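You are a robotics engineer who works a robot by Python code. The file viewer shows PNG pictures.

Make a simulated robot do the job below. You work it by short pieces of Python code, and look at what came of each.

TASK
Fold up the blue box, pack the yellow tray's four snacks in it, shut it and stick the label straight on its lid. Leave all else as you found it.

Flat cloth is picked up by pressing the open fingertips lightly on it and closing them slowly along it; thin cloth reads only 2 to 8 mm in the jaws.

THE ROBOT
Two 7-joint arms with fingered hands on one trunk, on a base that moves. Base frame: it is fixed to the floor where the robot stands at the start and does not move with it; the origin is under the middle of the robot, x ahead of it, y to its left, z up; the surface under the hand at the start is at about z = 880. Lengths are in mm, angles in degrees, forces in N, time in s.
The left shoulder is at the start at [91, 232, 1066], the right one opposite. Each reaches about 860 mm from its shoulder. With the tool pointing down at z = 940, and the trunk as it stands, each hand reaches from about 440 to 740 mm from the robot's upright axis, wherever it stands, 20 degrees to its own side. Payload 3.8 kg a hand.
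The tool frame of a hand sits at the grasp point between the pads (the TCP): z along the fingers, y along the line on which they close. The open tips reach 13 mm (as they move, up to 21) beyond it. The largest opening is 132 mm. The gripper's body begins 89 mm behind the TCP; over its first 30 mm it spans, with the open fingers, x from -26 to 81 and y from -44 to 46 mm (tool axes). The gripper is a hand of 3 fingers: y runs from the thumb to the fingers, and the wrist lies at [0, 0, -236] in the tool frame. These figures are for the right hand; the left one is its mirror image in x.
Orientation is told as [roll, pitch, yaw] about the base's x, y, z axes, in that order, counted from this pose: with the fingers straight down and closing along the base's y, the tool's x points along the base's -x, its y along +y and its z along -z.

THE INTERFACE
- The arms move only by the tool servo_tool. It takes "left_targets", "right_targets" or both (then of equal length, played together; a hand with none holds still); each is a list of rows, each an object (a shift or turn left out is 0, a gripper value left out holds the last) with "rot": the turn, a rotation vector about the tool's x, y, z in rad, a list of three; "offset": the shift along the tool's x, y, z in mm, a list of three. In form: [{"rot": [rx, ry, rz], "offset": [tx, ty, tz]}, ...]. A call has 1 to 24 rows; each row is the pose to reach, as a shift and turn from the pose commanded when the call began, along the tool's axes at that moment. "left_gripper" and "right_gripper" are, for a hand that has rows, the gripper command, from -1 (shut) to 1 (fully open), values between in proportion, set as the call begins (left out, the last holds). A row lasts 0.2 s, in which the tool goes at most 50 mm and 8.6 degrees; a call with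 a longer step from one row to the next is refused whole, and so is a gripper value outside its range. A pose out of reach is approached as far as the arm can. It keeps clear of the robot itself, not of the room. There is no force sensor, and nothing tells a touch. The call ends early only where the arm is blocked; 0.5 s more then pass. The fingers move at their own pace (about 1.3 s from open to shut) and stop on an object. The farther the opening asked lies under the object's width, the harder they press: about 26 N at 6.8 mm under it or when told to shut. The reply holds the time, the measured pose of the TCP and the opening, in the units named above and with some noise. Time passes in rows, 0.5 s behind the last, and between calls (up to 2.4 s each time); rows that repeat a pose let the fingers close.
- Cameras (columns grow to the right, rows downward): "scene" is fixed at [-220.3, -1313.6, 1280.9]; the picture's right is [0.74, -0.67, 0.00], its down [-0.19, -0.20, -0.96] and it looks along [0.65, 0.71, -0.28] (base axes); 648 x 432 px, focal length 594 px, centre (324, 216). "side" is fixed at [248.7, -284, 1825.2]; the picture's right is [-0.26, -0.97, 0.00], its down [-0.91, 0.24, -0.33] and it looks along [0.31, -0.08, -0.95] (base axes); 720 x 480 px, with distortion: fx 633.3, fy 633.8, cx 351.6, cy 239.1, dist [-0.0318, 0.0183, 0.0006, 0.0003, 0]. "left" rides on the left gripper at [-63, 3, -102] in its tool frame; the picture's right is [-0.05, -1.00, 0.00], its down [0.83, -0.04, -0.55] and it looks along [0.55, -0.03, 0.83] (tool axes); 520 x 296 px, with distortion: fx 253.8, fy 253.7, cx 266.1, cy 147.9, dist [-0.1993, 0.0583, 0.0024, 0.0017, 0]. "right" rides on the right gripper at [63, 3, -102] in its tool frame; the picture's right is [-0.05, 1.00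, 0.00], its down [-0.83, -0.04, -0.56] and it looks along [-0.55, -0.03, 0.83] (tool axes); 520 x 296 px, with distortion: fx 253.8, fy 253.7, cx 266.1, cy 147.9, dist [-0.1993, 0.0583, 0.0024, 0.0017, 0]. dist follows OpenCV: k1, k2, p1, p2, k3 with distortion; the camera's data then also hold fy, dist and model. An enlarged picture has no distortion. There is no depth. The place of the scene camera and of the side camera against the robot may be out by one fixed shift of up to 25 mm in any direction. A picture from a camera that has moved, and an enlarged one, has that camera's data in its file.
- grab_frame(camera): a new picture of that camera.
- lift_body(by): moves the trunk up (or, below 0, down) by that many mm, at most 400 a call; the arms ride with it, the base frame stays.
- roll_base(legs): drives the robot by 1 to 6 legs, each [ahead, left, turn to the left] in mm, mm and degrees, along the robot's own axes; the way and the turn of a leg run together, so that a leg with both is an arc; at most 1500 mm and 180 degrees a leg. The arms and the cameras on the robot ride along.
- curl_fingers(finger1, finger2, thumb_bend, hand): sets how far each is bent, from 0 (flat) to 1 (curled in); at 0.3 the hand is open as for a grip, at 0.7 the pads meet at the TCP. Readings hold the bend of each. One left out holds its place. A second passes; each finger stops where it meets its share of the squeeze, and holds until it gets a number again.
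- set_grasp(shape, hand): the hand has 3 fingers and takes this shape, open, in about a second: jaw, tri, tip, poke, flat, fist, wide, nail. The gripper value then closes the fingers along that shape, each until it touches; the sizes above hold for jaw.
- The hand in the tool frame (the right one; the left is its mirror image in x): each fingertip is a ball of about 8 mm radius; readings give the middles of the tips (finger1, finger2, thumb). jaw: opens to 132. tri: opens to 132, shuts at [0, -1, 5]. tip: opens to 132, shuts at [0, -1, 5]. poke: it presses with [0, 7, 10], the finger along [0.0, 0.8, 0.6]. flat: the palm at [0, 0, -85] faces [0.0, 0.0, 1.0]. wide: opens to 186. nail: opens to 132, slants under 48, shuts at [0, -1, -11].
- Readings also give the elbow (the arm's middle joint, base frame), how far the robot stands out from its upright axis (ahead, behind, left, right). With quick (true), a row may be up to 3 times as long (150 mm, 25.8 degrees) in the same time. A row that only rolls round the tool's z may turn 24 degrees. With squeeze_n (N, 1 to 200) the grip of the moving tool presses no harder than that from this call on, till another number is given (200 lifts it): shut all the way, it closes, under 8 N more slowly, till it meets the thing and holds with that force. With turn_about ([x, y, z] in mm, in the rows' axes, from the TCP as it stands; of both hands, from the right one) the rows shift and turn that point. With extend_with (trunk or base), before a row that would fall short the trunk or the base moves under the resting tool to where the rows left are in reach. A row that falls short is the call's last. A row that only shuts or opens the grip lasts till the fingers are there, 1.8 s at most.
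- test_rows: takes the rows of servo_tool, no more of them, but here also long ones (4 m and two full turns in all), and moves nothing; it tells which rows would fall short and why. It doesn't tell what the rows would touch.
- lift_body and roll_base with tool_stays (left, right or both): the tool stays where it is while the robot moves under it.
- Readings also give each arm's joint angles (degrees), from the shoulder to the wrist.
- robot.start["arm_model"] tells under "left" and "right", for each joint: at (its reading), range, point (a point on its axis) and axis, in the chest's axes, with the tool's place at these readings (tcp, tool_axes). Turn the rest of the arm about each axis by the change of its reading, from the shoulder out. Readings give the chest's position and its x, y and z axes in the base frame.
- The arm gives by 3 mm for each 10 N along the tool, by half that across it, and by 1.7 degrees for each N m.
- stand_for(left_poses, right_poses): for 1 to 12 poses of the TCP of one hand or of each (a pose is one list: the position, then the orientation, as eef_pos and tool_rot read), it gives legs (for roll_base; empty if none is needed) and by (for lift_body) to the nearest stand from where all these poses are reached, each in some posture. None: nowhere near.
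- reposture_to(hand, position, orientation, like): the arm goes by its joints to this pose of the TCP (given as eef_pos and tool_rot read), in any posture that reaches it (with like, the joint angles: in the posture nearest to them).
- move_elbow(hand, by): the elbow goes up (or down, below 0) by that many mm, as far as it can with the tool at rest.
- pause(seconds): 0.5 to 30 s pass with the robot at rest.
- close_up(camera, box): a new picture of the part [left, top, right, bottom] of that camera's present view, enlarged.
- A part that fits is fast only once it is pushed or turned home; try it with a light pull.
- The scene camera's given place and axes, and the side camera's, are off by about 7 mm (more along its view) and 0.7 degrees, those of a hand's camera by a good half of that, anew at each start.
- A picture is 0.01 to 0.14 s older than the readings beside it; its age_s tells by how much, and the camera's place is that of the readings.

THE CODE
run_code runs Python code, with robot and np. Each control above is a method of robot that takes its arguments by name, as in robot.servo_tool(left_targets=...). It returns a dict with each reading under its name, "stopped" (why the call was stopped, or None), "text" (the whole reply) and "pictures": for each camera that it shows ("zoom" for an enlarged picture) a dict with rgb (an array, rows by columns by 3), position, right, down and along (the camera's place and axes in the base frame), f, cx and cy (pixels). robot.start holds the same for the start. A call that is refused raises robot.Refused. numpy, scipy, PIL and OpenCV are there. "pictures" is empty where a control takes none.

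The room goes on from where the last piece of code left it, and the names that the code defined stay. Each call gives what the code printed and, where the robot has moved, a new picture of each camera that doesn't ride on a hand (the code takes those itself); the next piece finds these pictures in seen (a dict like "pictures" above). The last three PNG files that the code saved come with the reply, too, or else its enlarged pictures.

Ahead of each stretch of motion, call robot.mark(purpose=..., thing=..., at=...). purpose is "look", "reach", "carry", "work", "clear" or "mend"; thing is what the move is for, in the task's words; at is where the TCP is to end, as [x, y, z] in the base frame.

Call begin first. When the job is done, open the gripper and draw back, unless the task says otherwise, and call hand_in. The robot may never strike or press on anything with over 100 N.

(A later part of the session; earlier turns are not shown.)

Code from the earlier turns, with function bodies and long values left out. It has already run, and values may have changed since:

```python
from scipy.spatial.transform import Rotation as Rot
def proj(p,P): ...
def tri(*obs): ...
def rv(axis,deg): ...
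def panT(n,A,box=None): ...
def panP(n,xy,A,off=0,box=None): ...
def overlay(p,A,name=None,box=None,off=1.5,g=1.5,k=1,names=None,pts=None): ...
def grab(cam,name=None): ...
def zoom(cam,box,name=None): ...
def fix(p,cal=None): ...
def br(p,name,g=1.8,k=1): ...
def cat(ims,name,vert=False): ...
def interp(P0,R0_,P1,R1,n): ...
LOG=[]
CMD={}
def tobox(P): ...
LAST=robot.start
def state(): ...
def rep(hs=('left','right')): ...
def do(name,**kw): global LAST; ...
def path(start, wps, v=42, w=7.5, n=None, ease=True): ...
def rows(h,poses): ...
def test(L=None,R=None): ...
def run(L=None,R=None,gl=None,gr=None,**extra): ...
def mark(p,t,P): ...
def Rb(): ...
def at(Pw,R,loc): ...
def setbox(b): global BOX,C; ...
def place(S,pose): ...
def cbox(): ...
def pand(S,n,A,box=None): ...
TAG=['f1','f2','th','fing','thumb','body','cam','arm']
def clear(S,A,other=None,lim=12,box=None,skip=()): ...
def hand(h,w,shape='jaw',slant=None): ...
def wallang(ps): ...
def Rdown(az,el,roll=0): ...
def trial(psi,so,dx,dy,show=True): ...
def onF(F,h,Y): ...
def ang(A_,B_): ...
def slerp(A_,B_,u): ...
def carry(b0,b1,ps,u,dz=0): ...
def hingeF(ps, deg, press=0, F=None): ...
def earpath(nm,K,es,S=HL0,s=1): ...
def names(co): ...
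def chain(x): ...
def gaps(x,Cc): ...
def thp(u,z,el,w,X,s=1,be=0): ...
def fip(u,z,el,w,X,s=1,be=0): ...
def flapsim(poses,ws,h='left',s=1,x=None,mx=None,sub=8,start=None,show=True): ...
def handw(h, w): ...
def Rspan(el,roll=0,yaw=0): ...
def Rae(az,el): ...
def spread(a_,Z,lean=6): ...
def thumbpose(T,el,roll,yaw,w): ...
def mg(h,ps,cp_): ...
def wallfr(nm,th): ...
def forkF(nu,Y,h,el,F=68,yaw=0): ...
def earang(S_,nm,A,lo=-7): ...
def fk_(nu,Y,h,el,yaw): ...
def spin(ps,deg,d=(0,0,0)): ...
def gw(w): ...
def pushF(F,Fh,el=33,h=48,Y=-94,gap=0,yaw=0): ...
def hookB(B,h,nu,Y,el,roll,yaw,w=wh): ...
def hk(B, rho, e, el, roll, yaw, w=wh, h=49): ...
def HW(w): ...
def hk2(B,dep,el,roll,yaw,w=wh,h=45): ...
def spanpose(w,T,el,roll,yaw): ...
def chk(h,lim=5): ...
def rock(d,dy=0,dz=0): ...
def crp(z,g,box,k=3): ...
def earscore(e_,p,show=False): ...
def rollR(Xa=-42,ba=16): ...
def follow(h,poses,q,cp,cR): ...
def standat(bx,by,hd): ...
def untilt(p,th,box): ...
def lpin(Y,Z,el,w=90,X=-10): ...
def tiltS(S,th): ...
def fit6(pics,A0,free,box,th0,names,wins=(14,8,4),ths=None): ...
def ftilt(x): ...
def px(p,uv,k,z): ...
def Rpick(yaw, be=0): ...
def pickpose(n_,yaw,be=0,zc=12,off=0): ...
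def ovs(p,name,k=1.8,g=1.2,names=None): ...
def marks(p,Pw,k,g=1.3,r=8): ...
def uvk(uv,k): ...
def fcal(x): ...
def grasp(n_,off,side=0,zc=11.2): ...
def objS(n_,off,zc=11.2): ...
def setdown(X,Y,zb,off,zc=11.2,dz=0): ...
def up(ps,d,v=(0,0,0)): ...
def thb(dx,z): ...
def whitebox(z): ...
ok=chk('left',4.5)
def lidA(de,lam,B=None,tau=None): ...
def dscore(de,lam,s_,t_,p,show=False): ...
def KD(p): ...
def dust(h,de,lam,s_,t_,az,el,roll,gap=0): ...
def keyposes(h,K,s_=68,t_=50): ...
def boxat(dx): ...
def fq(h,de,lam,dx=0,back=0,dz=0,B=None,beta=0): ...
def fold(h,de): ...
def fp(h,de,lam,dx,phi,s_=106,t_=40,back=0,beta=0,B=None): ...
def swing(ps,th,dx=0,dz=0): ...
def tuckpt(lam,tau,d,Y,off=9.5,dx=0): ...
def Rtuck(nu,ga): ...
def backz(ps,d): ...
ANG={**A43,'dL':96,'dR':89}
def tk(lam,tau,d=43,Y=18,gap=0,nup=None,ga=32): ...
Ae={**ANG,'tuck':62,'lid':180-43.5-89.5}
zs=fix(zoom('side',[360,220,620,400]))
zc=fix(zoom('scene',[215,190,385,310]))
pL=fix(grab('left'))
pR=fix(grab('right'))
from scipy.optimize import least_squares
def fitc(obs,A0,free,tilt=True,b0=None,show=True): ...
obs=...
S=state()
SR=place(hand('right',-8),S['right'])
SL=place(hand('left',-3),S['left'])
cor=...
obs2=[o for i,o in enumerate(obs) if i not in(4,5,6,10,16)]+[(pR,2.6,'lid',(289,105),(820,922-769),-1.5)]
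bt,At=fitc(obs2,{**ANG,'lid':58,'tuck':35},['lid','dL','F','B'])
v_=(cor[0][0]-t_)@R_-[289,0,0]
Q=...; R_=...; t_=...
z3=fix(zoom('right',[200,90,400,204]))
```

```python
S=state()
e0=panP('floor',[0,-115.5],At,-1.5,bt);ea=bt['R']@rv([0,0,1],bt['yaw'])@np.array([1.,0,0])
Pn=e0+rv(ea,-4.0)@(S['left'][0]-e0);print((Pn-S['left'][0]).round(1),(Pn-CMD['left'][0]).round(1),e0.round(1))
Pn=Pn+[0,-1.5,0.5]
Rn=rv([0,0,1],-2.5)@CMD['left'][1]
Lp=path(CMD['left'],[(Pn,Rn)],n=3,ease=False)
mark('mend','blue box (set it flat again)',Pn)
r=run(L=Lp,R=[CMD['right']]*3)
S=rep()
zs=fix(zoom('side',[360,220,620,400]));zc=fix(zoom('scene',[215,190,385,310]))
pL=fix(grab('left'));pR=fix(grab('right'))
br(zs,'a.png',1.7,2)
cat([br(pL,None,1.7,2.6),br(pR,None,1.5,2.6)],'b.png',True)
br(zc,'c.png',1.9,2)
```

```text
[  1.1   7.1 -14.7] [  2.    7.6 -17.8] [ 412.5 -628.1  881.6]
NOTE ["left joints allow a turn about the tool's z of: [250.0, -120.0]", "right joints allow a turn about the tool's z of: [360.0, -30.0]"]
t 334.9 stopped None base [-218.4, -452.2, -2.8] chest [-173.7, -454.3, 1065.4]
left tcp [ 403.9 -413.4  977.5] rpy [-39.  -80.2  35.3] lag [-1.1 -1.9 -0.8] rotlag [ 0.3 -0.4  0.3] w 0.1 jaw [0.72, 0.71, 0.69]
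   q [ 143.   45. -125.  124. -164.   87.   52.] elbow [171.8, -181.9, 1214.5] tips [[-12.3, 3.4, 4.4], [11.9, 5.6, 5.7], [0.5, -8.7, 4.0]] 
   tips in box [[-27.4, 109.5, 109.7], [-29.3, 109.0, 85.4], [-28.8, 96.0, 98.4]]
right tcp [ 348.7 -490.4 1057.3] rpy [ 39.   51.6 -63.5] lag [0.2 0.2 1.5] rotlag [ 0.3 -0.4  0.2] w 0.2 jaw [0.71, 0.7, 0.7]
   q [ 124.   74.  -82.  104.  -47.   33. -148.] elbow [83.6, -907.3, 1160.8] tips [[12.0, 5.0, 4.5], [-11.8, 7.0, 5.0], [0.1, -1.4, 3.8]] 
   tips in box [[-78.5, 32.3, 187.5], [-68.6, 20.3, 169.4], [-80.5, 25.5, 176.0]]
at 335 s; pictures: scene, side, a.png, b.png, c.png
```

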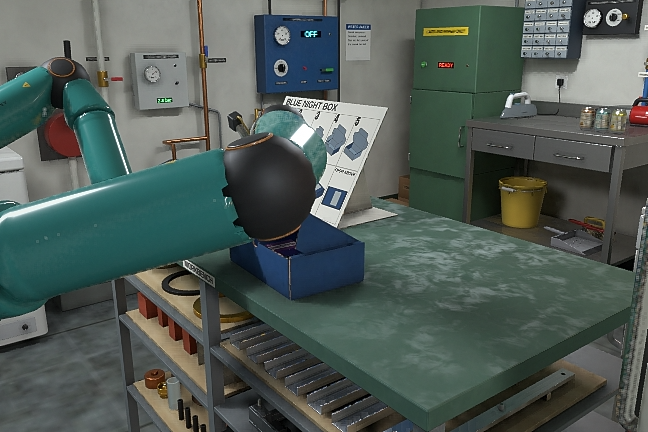

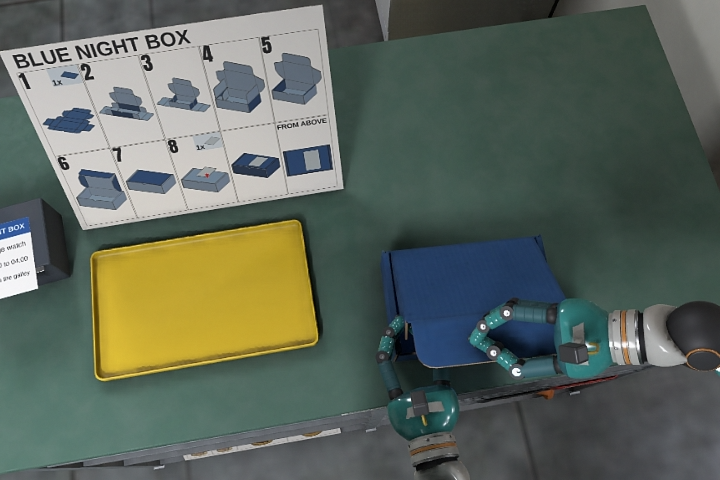

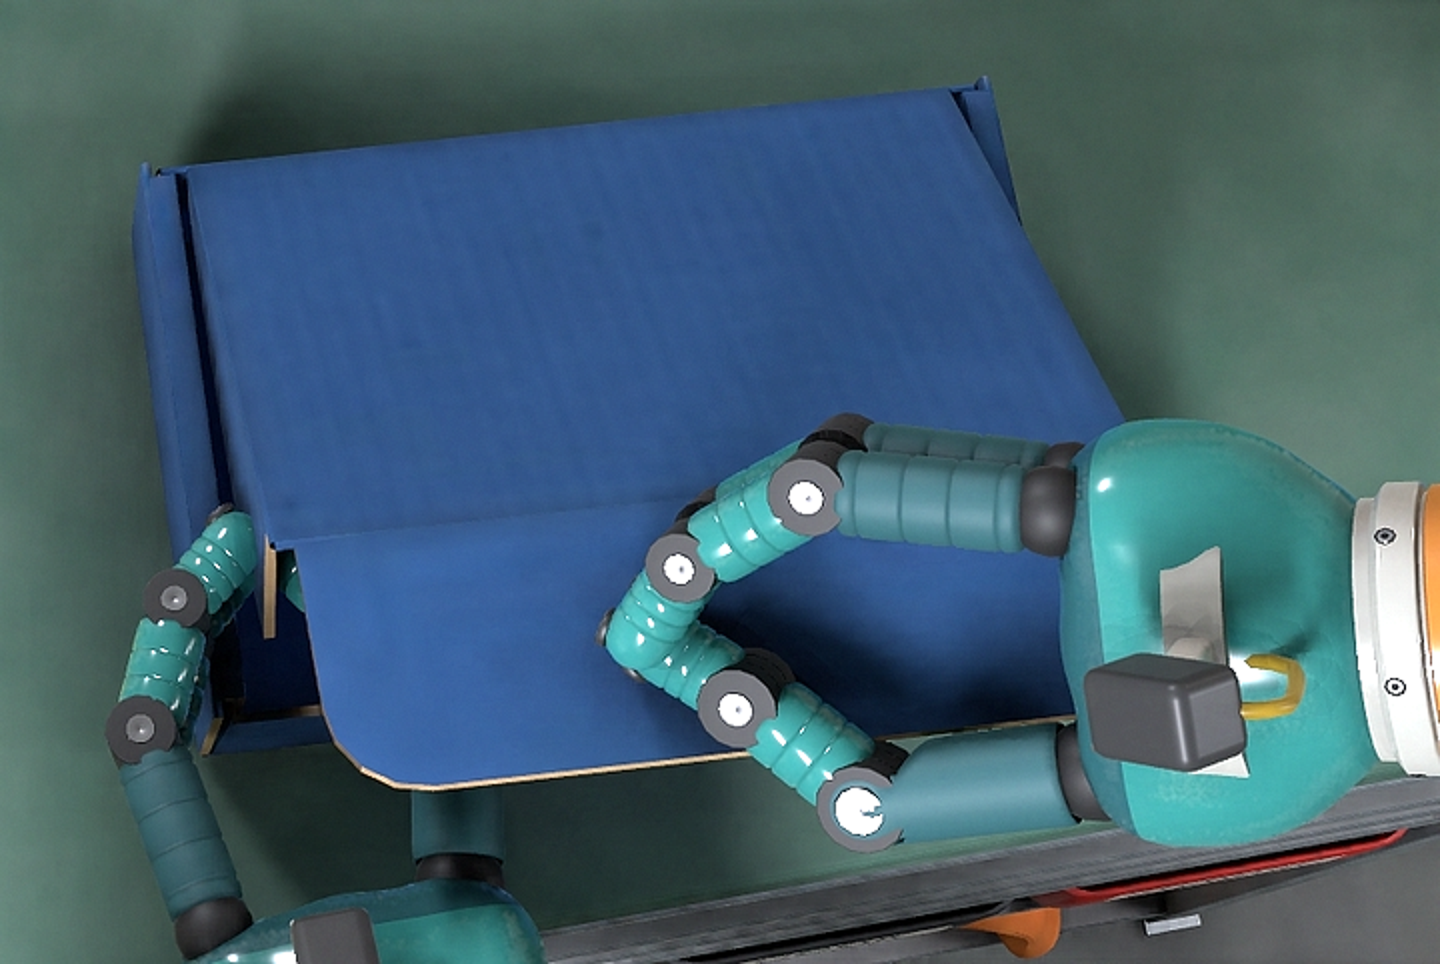

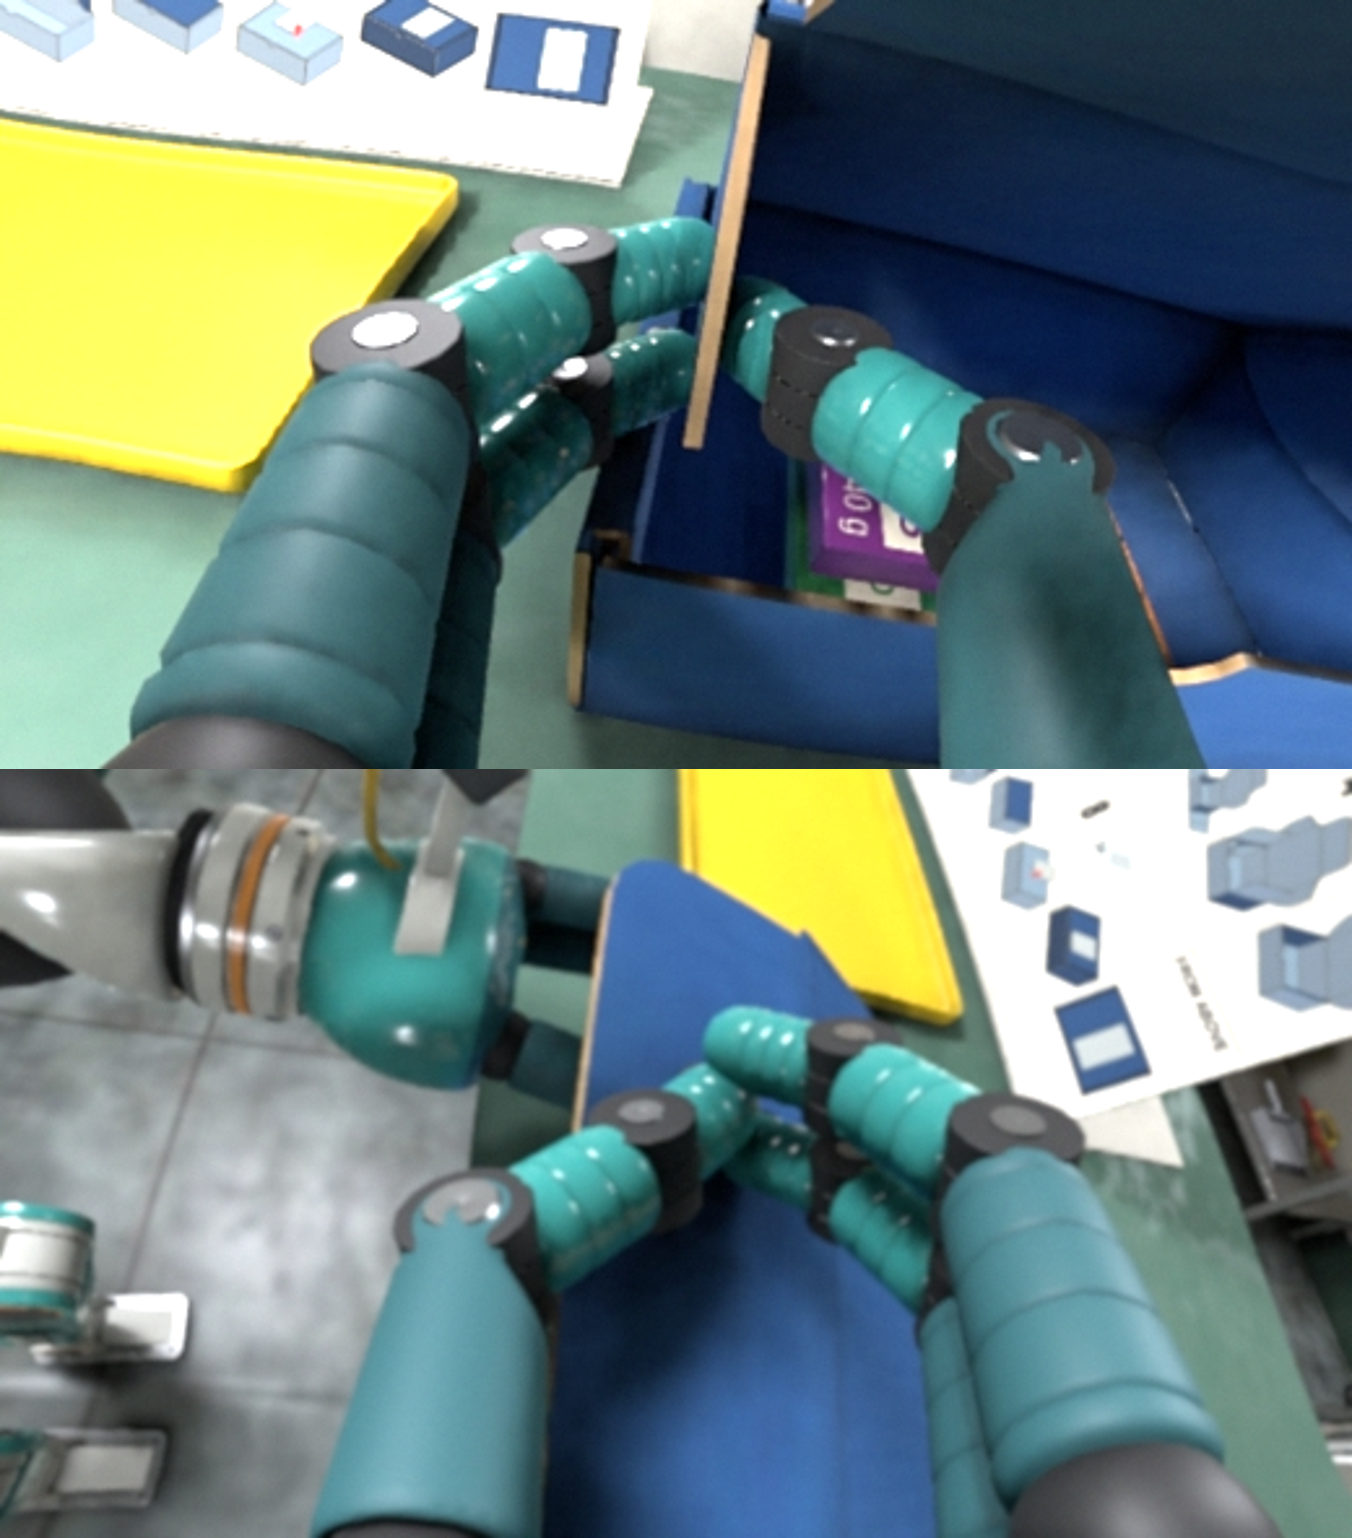

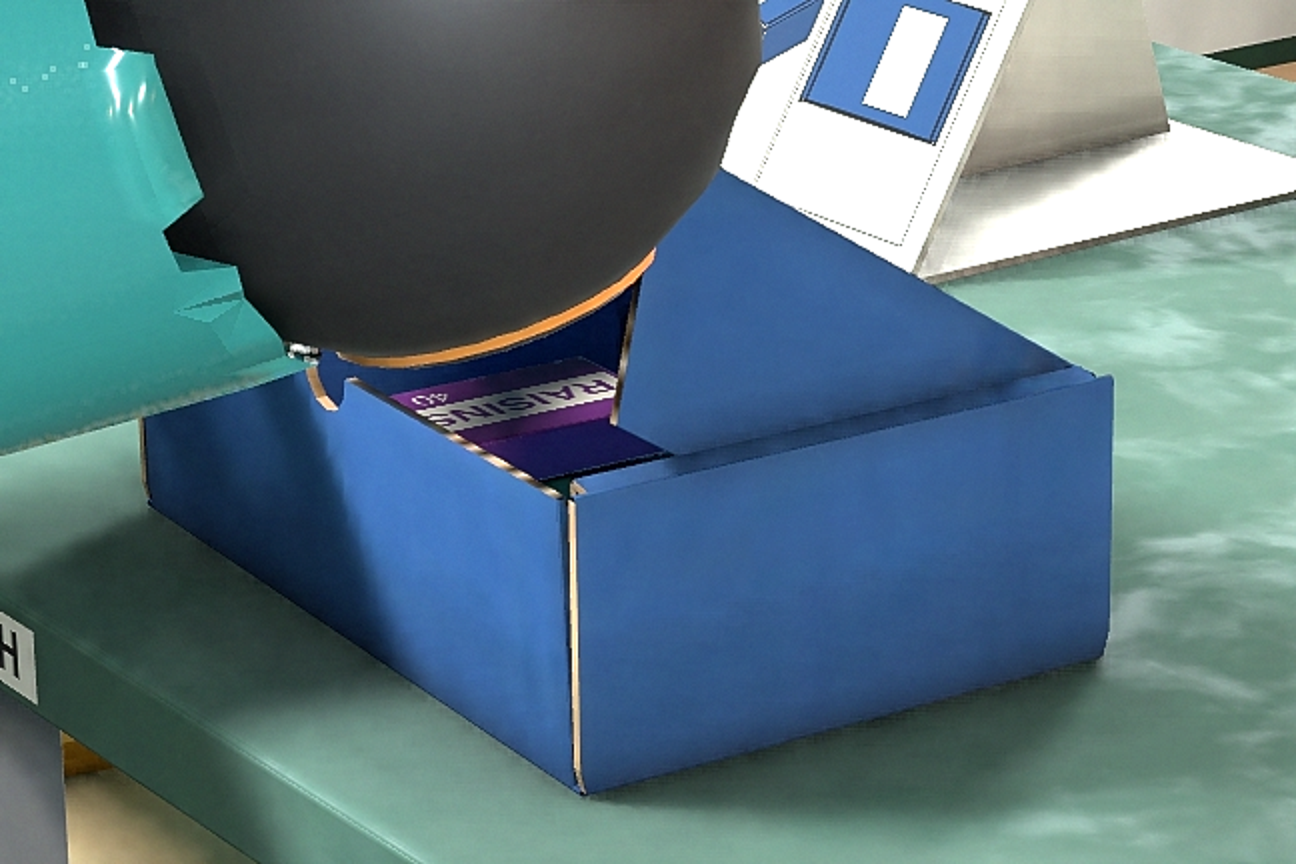

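```python
obs=[(zs,2,'lid',(145,105),(187,172),-1.5),(zs,2,'lid',(145,-105),(949,92),-1.5),(zs,2,'lid',(289,105),(272,544),-1.5),(zs,2,'tuck',(289,100),(298,545),-1.5),
(zs,2,'oL',(75.3,187),(143,163),-1.5),(zs,2,'oL',(75.3,115.5),(133,232),-1.5),(zs,2,'oR',(75.3,-187),(987,76),-1.5),(zs,2,'oL',(-75.3,115.5),(203,755),-1.5),
(zc,2,'oR',(-75.3,-115.5),(585,795),-1.5),(zc,2,'oR',(-75.3,-187),(575,497),-1.5),(zc,2,'oR',(75.3,-187),(1113,377),-1.5),(zc,2,'oR',(75.3,-115.5),(1104,655),-1.5),(zc,2,'oL',(-75.3,115.5),(147,502),-1.5),
(pL,2.6,'F',(-144.5,113),(597,556),0),(pL,2.6,'dL',(261,166),(693,446),0),(pL,2.6,'lid',(289,105),(765,5),0),(pR,2.6,'lid',(289,105),(803,932-769),-1.5),(pR,2.6,'tuck',(353.5,86),(613,878-769),-1.5),(zs,2,'tuck',(353.5,86),(398,787),-1.5)]
bt,At=fitc(obs,{**ANG,'lid':57,'tuck':18},['lid','tuck','dL','F','B'])
overlay(zs,At,'a.png',k=2,off=0,g=1.5,box=bt)
cat([overlay(pL,At,None,k=1.5,off=0,g=1.6,box=bt),overlay(pR,At,None,k=1.5,off=0,g=1.6,box=bt)],'b.png')
S=state();SR=place(hand('right',-8),S['right']);SL=place(hand('left',-3),S['left'])
print('R',clear(SR,At,SL,lim=6,box=bt));print('L',clear(SL,At,lim=6,box=bt))
for dz in(10,15,20,25,30,40,50):
    ps=up(CMD['right'],-dz);r_=robot.test_rows(right_targets=rows('right',[ps]));d_=(np.linalg.norm(place(hand('right',-8),ps)[:,None,:3]-SL[None,:,:3],axis=2)-SR[:,None,3]-SL[None,:,3]).min()
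    print(dz,round(d_,1),r_['text'].split('\n')[0][:200])
for n_,r_ in LOG[-4:]: print(n_,r_['text'][:60].replace('\n',' | '),[l for l in r_['text'].split('\n') if not l.startswith(('t:','left_','right_','trunk','robot x','stands','chest a'))],r_.get('trunk travel left (down, up)'))
```

```text
c [ 430.4 -521.5  882.3] yaw/roll/pitch [-8.9 -0.2  0.3] {'lid': np.float64(53.7), 'tuck': np.float64(19.2), 'dL': np.float64(92.3), 'F': np.float64(87.9), 'B': np.float64(92.8)} lam 33.4 res [0.7 0.4 0.3 1.3 0.4 2.  0.9 1.1 0.7 0.4 0.7 1.5 0.6 2.  0.3 1.7 2.8 3.8 0.9]
R tuck:f2 -1.8, tuck:thumb -3.8
L oL:f2 4.8, oL:fing 2.4, sL:f2 1.7, sL:fing 1.1, iL:f2 3.1, iL:fing 2.7, dL:f2 -4.6, dL:fing -1.6
10 46.4 every row is in reach
15 42.8 every row is in reach
20 39.5 every row is in reach
25 35.9 every row is in reach
30 32.5 every row is in reach
40 26.6 every row is in reach
50 22.1 every row is in reach
servo_tool t: 330.9 | left_eef_pos: [403.2, -418.0, 995.9] | left_tool_rot: ["right joints allow a turn about the tool's z of: [340.0, -40.0]", 'chest position: [-174.7, -454.6, 1065.7]'] [-365.0, 117.0]
servo_tool t: 333.2 | left_eef_pos: [404.0, -416.9, 992.0] | left_tool_rot: ["right joints allow a turn about the tool's z of: [360.0, -30.0]", 'chest position: [-173.1, -455.3, 1062.7]'] [-365.0, 117.0]
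pause t: 334.0 | left_eef_pos: [403.9, -417.1, 992.5] | left_tool_rot: ['chest position: [-173.2, -455.4, 1062.7]'] [-365.0, 117.0]
servo_tool t: 334.9 | left_eef_pos: [403.9, -413.4, 977.5] | left_tool_rot: ["left joints allow a turn about the tool's z of: [250.0, -120.0]", "right joints allow a turn about the tool's z of: [360.0, -30.0]", 'chest position: [-173.7, -454.3, 1065.4]'] [-365.0, 117.0]
at 335 s; pictures: scene, side, a.png, b.png
```

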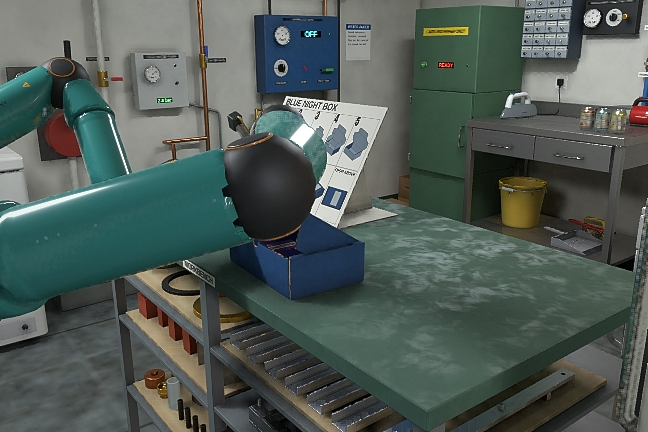

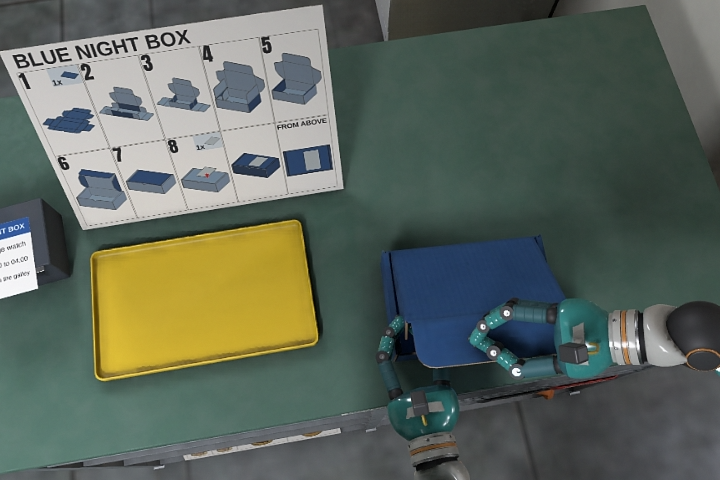

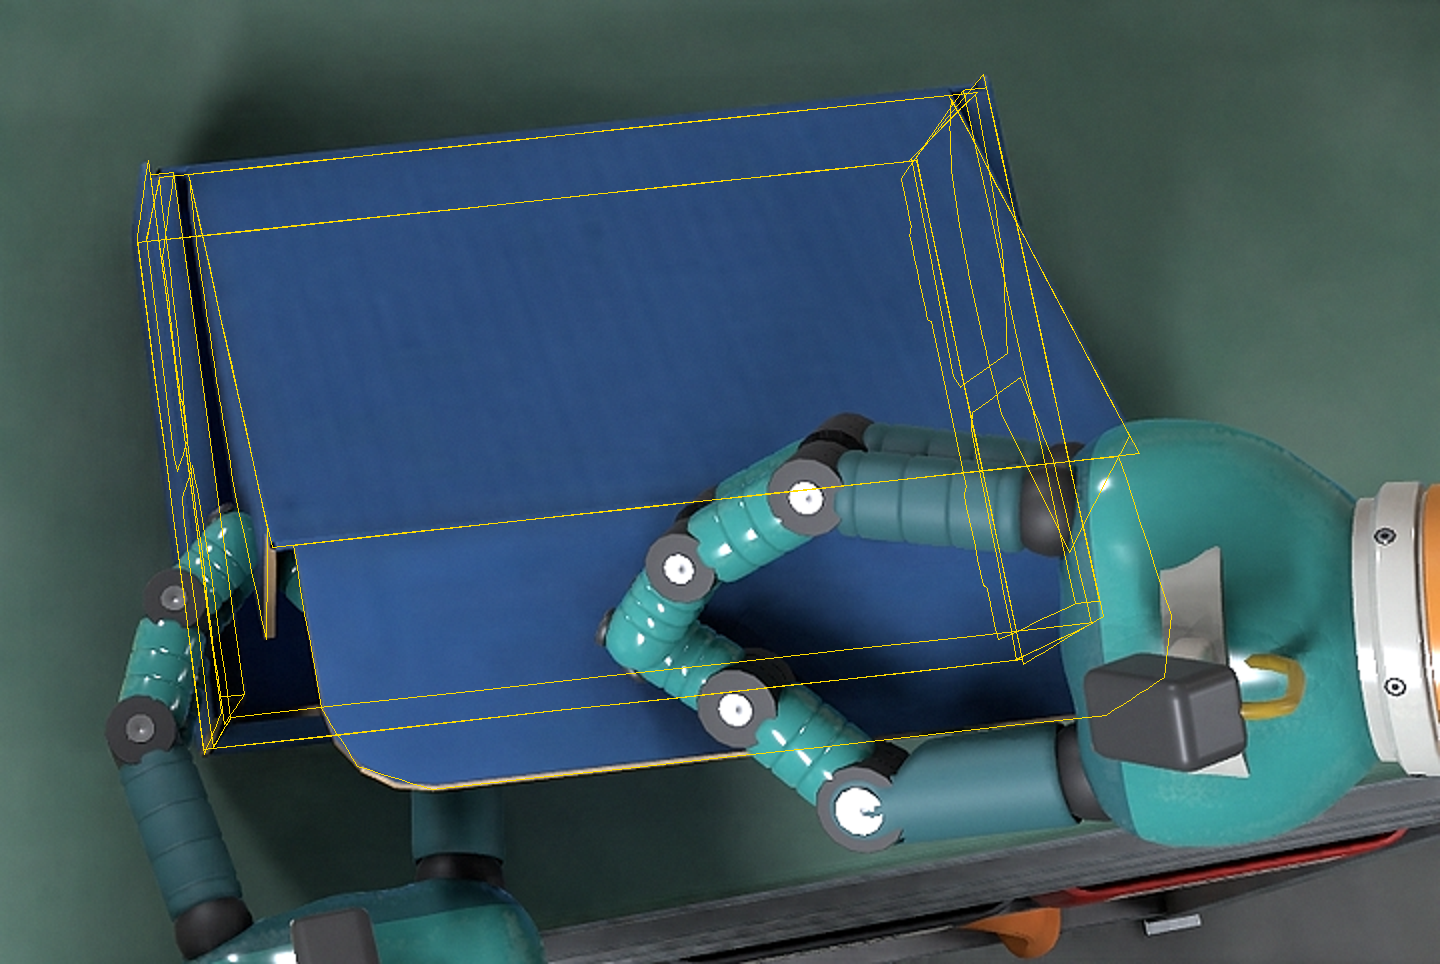

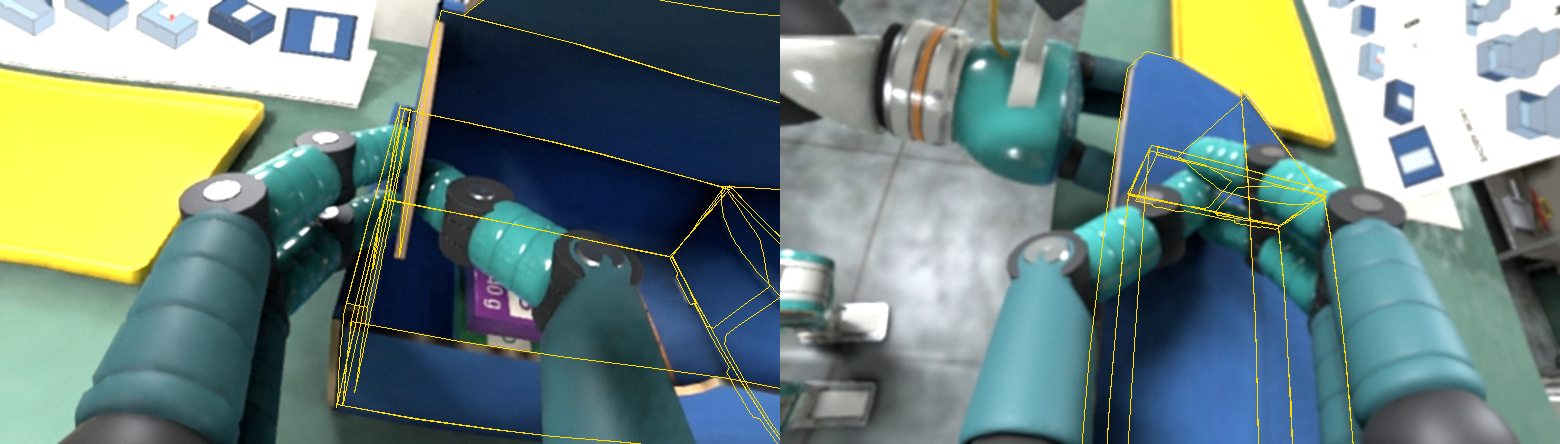

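```python
setbox({'c':np.array([430.2,-521.5,883.]),'yaw':-8.9})
BB=92.;LAM=33.0
ANG={**ANG,'B':BB,'F':88,'lid':180-BB-LAM,'tuck':19,'dL':93,'dR':89}
def tuckpt(lam,tau,d,Y,off=9.5,dx=0):
    A_={**ANG,'lid':180-BB-lam,'tuck':tau};return panP('tuck',[289+d,Y],A_,-off,boxat(dx)),A_
def tk(lam,tau,d=51,Y=38,gap=0,nup=None,ga=32):
    nu=90-lam+tau;nup=np.interp(nu,[70,120,170],[100,120,156]) if nup is None else nup
    Pc,A_=tuckpt(lam,tau,d,Y,9.3+gap);return at(Pc,Rtuck(nup,ga),(-12,6,4.2)),A_
S=state();SL=place(hand('left',-3),S['left']);HR8=hand('right',-6)
print(tobox(panP('lid',[289,0],ANG,0,cbox())),tobox(panP('lid',[289,0],At,0,bt)),tobox(CMD['right'][0]))
for tau in(10,20,30,40,50,56,62,68,74):
    ps,A_=tk(LAM,tau);SR=place(HR8,ps);print(tau,tobox(ps[0]).round(),'| L:',clear(SL,A_,lim=22,skip=('dL','oL','sL','iL','F','eFL','eBL')),'| R:',clear(SR,A_,SL,lim=4))
hop=[(CMD['right'][0]+Rb()@np.array([-4,3,11]),interp(*CMD['right'],*tk(LAM,12)[0],3)[0][1]),tk(LAM,10,gap=4)[0]]
TP=[tk(LAM,t)[0] for t in(17,25,33,41,49,56,61)]
print([tobox(p[0]).round().tolist() for p in hop+TP])
test(None,hop+TP+[tk(LAM,t,d=44)[0] for t in(75,90,107)]+[tk(l,107,d=44)[0] for l in(27,21)])
```

```text
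[-49.2  -0.  150.9] [-48.8   0.6 153.8] [-85.5  17.9 176.8]
10 [-101.   41.  191.] | L: lid:f1 20.4, tuck:cam 17.8 | R: tuck:f2 -0.2, tuck:fing 3.3
20 [-105.   41.  182.] | L: lid:f1 20.4, tuck:cam 16.7 | R: tuck:f2 -0.1, tuck:fing 3.2
30 [-109.   41.  173.] | L: lid:f1 20.4, tuck:cam 18.8 | R: tuck:f2 0.0, tuck:fing 3.0
40 [-111.   41.  163.] | L: lid:f1 20.4, tuck:thumb 18.2 | R: tuck:f2 0.1, tuck:fing 2.8, other:th 28.6, other:thumb 28.3
50 [-111.   41.  154.] | L: lid:f1 20.4, tuck:thumb 7.4 | R: tuck:f2 0.2, tuck:fing 2.5, other:f2 21.9, other:thumb 21.4
56 [-111.   41.  148.] | L: lid:f1 20.4, tuck:thumb 1.9 | R: tuck:f2 0.3, tuck:fing 2.4, other:th 17.0, other:thumb 18.3
62 [-110.   41.  142.] | L: lid:f1 20.4, tuck:thumb -3.7 | R: tuck:f2 0.4, tuck:fing 2.2, other:th 11.9, other:thumb 15.3
68 [-108.   41.  136.] | L: lid:f1 20.4, tuck:thumb -8.7 | R: tuck:f2 0.4, tuck:fing 2.1, other:th 7.2, other:thumb 11.4
74 [-106.   41.  131.] | L: lid:f1 20.4, tuck:thumb -10.9 | R: tuck:f2 0.4, tuck:fing 2.0, other:th 3.8, other:thumb 7.6
[[-89.0, 21.0, 188.0], [-99.0, 41.0, 194.0], [-104.0, 41.0, 185.0], [-107.0, 41.0, 178.0], [-110.0, 41.0, 170.0], [-111.0, 41.0, 162.0], [-111.0, 41.0, 155.0], [-111.0, 41.0, 148.0], [-110.0, 41.0, 143.0]]
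14 rows: every row is in reach
right fingertips at the last pose, as now bent (base frame): [[346.0, -456.0, 967.0], [364.0, -472.0, 960.0], [351.0, -465.0, 958.0]]
at 335 s; pictures: scene, side
```

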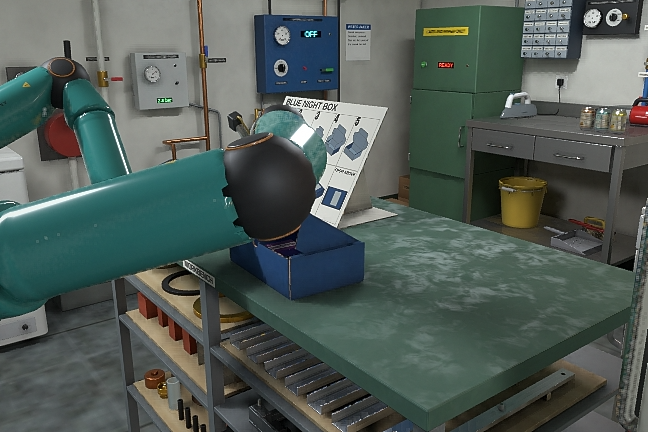

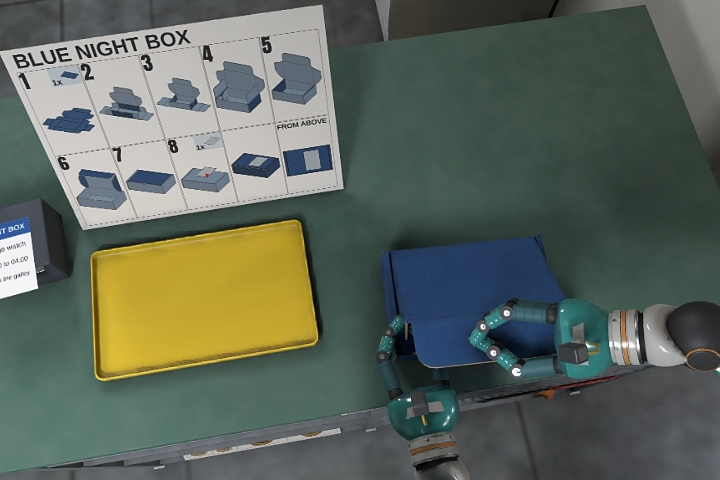

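```python
YY=30
hop=[(CMD['right'][0]+Rb()@np.array([-4,2,11]),interp(*CMD['right'],*tk(LAM,12,Y=YY)[0],3)[0][1]),tk(LAM,10,Y=YY,gap=4)[0]]
TP=[tk(LAM-0.5,t,Y=YY)[0] for t in(17,25,33,41)];TP2=[tk(LAM-1,t,Y=YY)[0] for t in(48,55,60)]
mark('work','tuck flap of the blue box lid',TP2[-1][0])
r=run(L=[CMD['left']],R=hop+TP)
ok=chk('right',8);chk('left');print(LAST['chest position'])
pR1=fix(grab('right'))
if ok:
    r=run(L=[CMD['left']],R=TP2)
S=rep()
Ae=tk(LAM-1,55)[1]
zs=fix(zoom('side',[360,220,620,400]));zc=fix(zoom('scene',[215,190,385,310]))
pL=fix(grab('left'));pR=fix(grab('right'))
overlay(zs,Ae,'a.png',k=2,off=0,g=1.6)
cat([overlay(pL,Ae,None,k=2.6,off=0,g=1.6),overlay(pR,Ae,None,k=2.6,off=0,g=1.5)],'b.png',True)
overlay(zc,Ae,'c.png',k=2,off=0,g=1.8)
```

```text
Traceback (most recent call last):
  File "code255", line 5, in <module>
    r=run(L=[CMD['left']],R=hop+TP)
  File "code23", line 35, in run
    r=do('servo_tool',**kw)
  File "code21", line 21, in do
    r=getattr(robot,name)(**kw)
Refused: row 2 steps farther than a row can; nothing moved
at 335 s; pictures: scene, side
```

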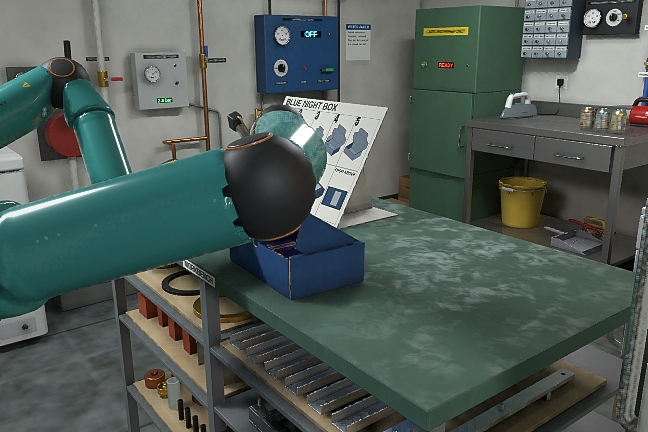

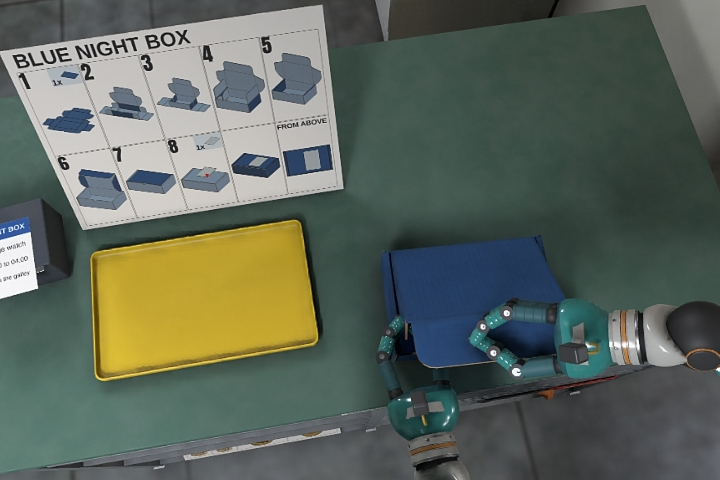

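```python
h2=tk(LAM,10,Y=YY,gap=4,nup=101)[0]
hop=[(CMD['right'][0]+Rb()@np.array([-4,2,11]),interp(*CMD['right'],*h2,2)[0][1]),h2]
print([round(np.degrees(Rot.from_matrix(a[1].T@b[1]).magnitude()),1) for a,b in zip([CMD['right']]+hop+TP,hop+TP+TP2[:1])])
r=run(L=[CMD['left']],R=hop+TP)
ok=chk('right',8);chk('left');print(LAST['chest position'])
pR1=fix(grab('right'))
if ok:
    r=run(L=[CMD['left']],R=TP2)
S=rep()
Ae=tk(LAM-1,55)[1]
zs=fix(zoom('side',[360,220,620,400]));zc=fix(zoom('scene',[215,190,385,310]))
pL=fix(grab('left'));pR=fix(grab('right'))
overlay(zs,Ae,'a.png',k=2,off=0,g=1.6)
cat([overlay(pL,Ae,None,k=2.6,off=0,g=1.6),overlay(pR,Ae,None,k=2.6,off=0,g=1.5)],'b.png',True)
overlay(zc,Ae,'c.png',k=2,off=0,g=1.8)
```

```text
[np.float64(6.0), np.float64(6.0), np.float64(0.8), np.float64(3.2), np.float64(3.2), np.float64(3.2), np.float64(3.0)]
NOTE ["left joints allow a turn about the tool's z of: [250.0, -120.0]", "right joints allow a turn about the tool's z of: [360.0, -50.0]"]
right lag [2.3 0.1 3.2] w 0.2 [0.72, 0.71, 0.7] [[-107.8, 42.8, 173.5], [-98.4, 31.3, 154.7], [-109.2, 34.9, 162.5]]
left lag [-0.6 -0.5 -2. ] w 0.1 [0.72, 0.71, 0.69] [[-36.9, 109.4, 108.5], [-38.8, 108.8, 84.2], [-37.7, 95.9, 97.2]]
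[-173.4, -454.2, 1065.3]
NOTE ["left joints allow a turn about the tool's z of: [250.0, -120.0]", "right joints allow a turn about the tool's z of: [360.0, -50.0]"]
t 337.7 stopped None base [-218.4, -452.2, -2.8] chest [-173.5, -454.3, 1064.5]
left tcp [ 405.3 -412.1  975.4] rpy [-38.  -80.2  34.3] lag [ 0.3 -0.6 -2.9] rotlag [ 0.4 -0.3  0.2] w 0.1 jaw [0.72, 0.71, 0.69]
   q [ 143.   45. -125.  124. -164.   87.   52.] elbow [172.2, -182.2, 1220.8] tips [[-12.3, 3.4, 4.4], [12.0, 5.7, 6.0], [0.5, -8.7, 4.0]] 
   tips in box [[-36.0, 109.4, 107.6], [-37.6, 109.0, 83.2], [-36.8, 95.9, 96.3]]
right tcp [ 325.2 -471.  1022.5] rpy [ 46.7  48.  -60.9] lag [-0.1  0.9  2.6] rotlag [ 0.3  0.  -0.1] w 0.2 jaw [0.72, 0.72, 0.7]
   q [ 132.   75.  -97.  116.  -69.   15. -128.] elbow [72.9, -908.8, 1183.8] tips [[11.4, 3.7, 4.2], [-11.6, 5.0, 3.9], [-0.1, 1.7, 0.9]] 
   tips in box [[-111.9, 43.2, 151.8], [-101.4, 30.8, 135.5], [-109.8, 34.4, 143.8]]
at 338 s; pictures: scene, side, a.png, b.png, c.png
```

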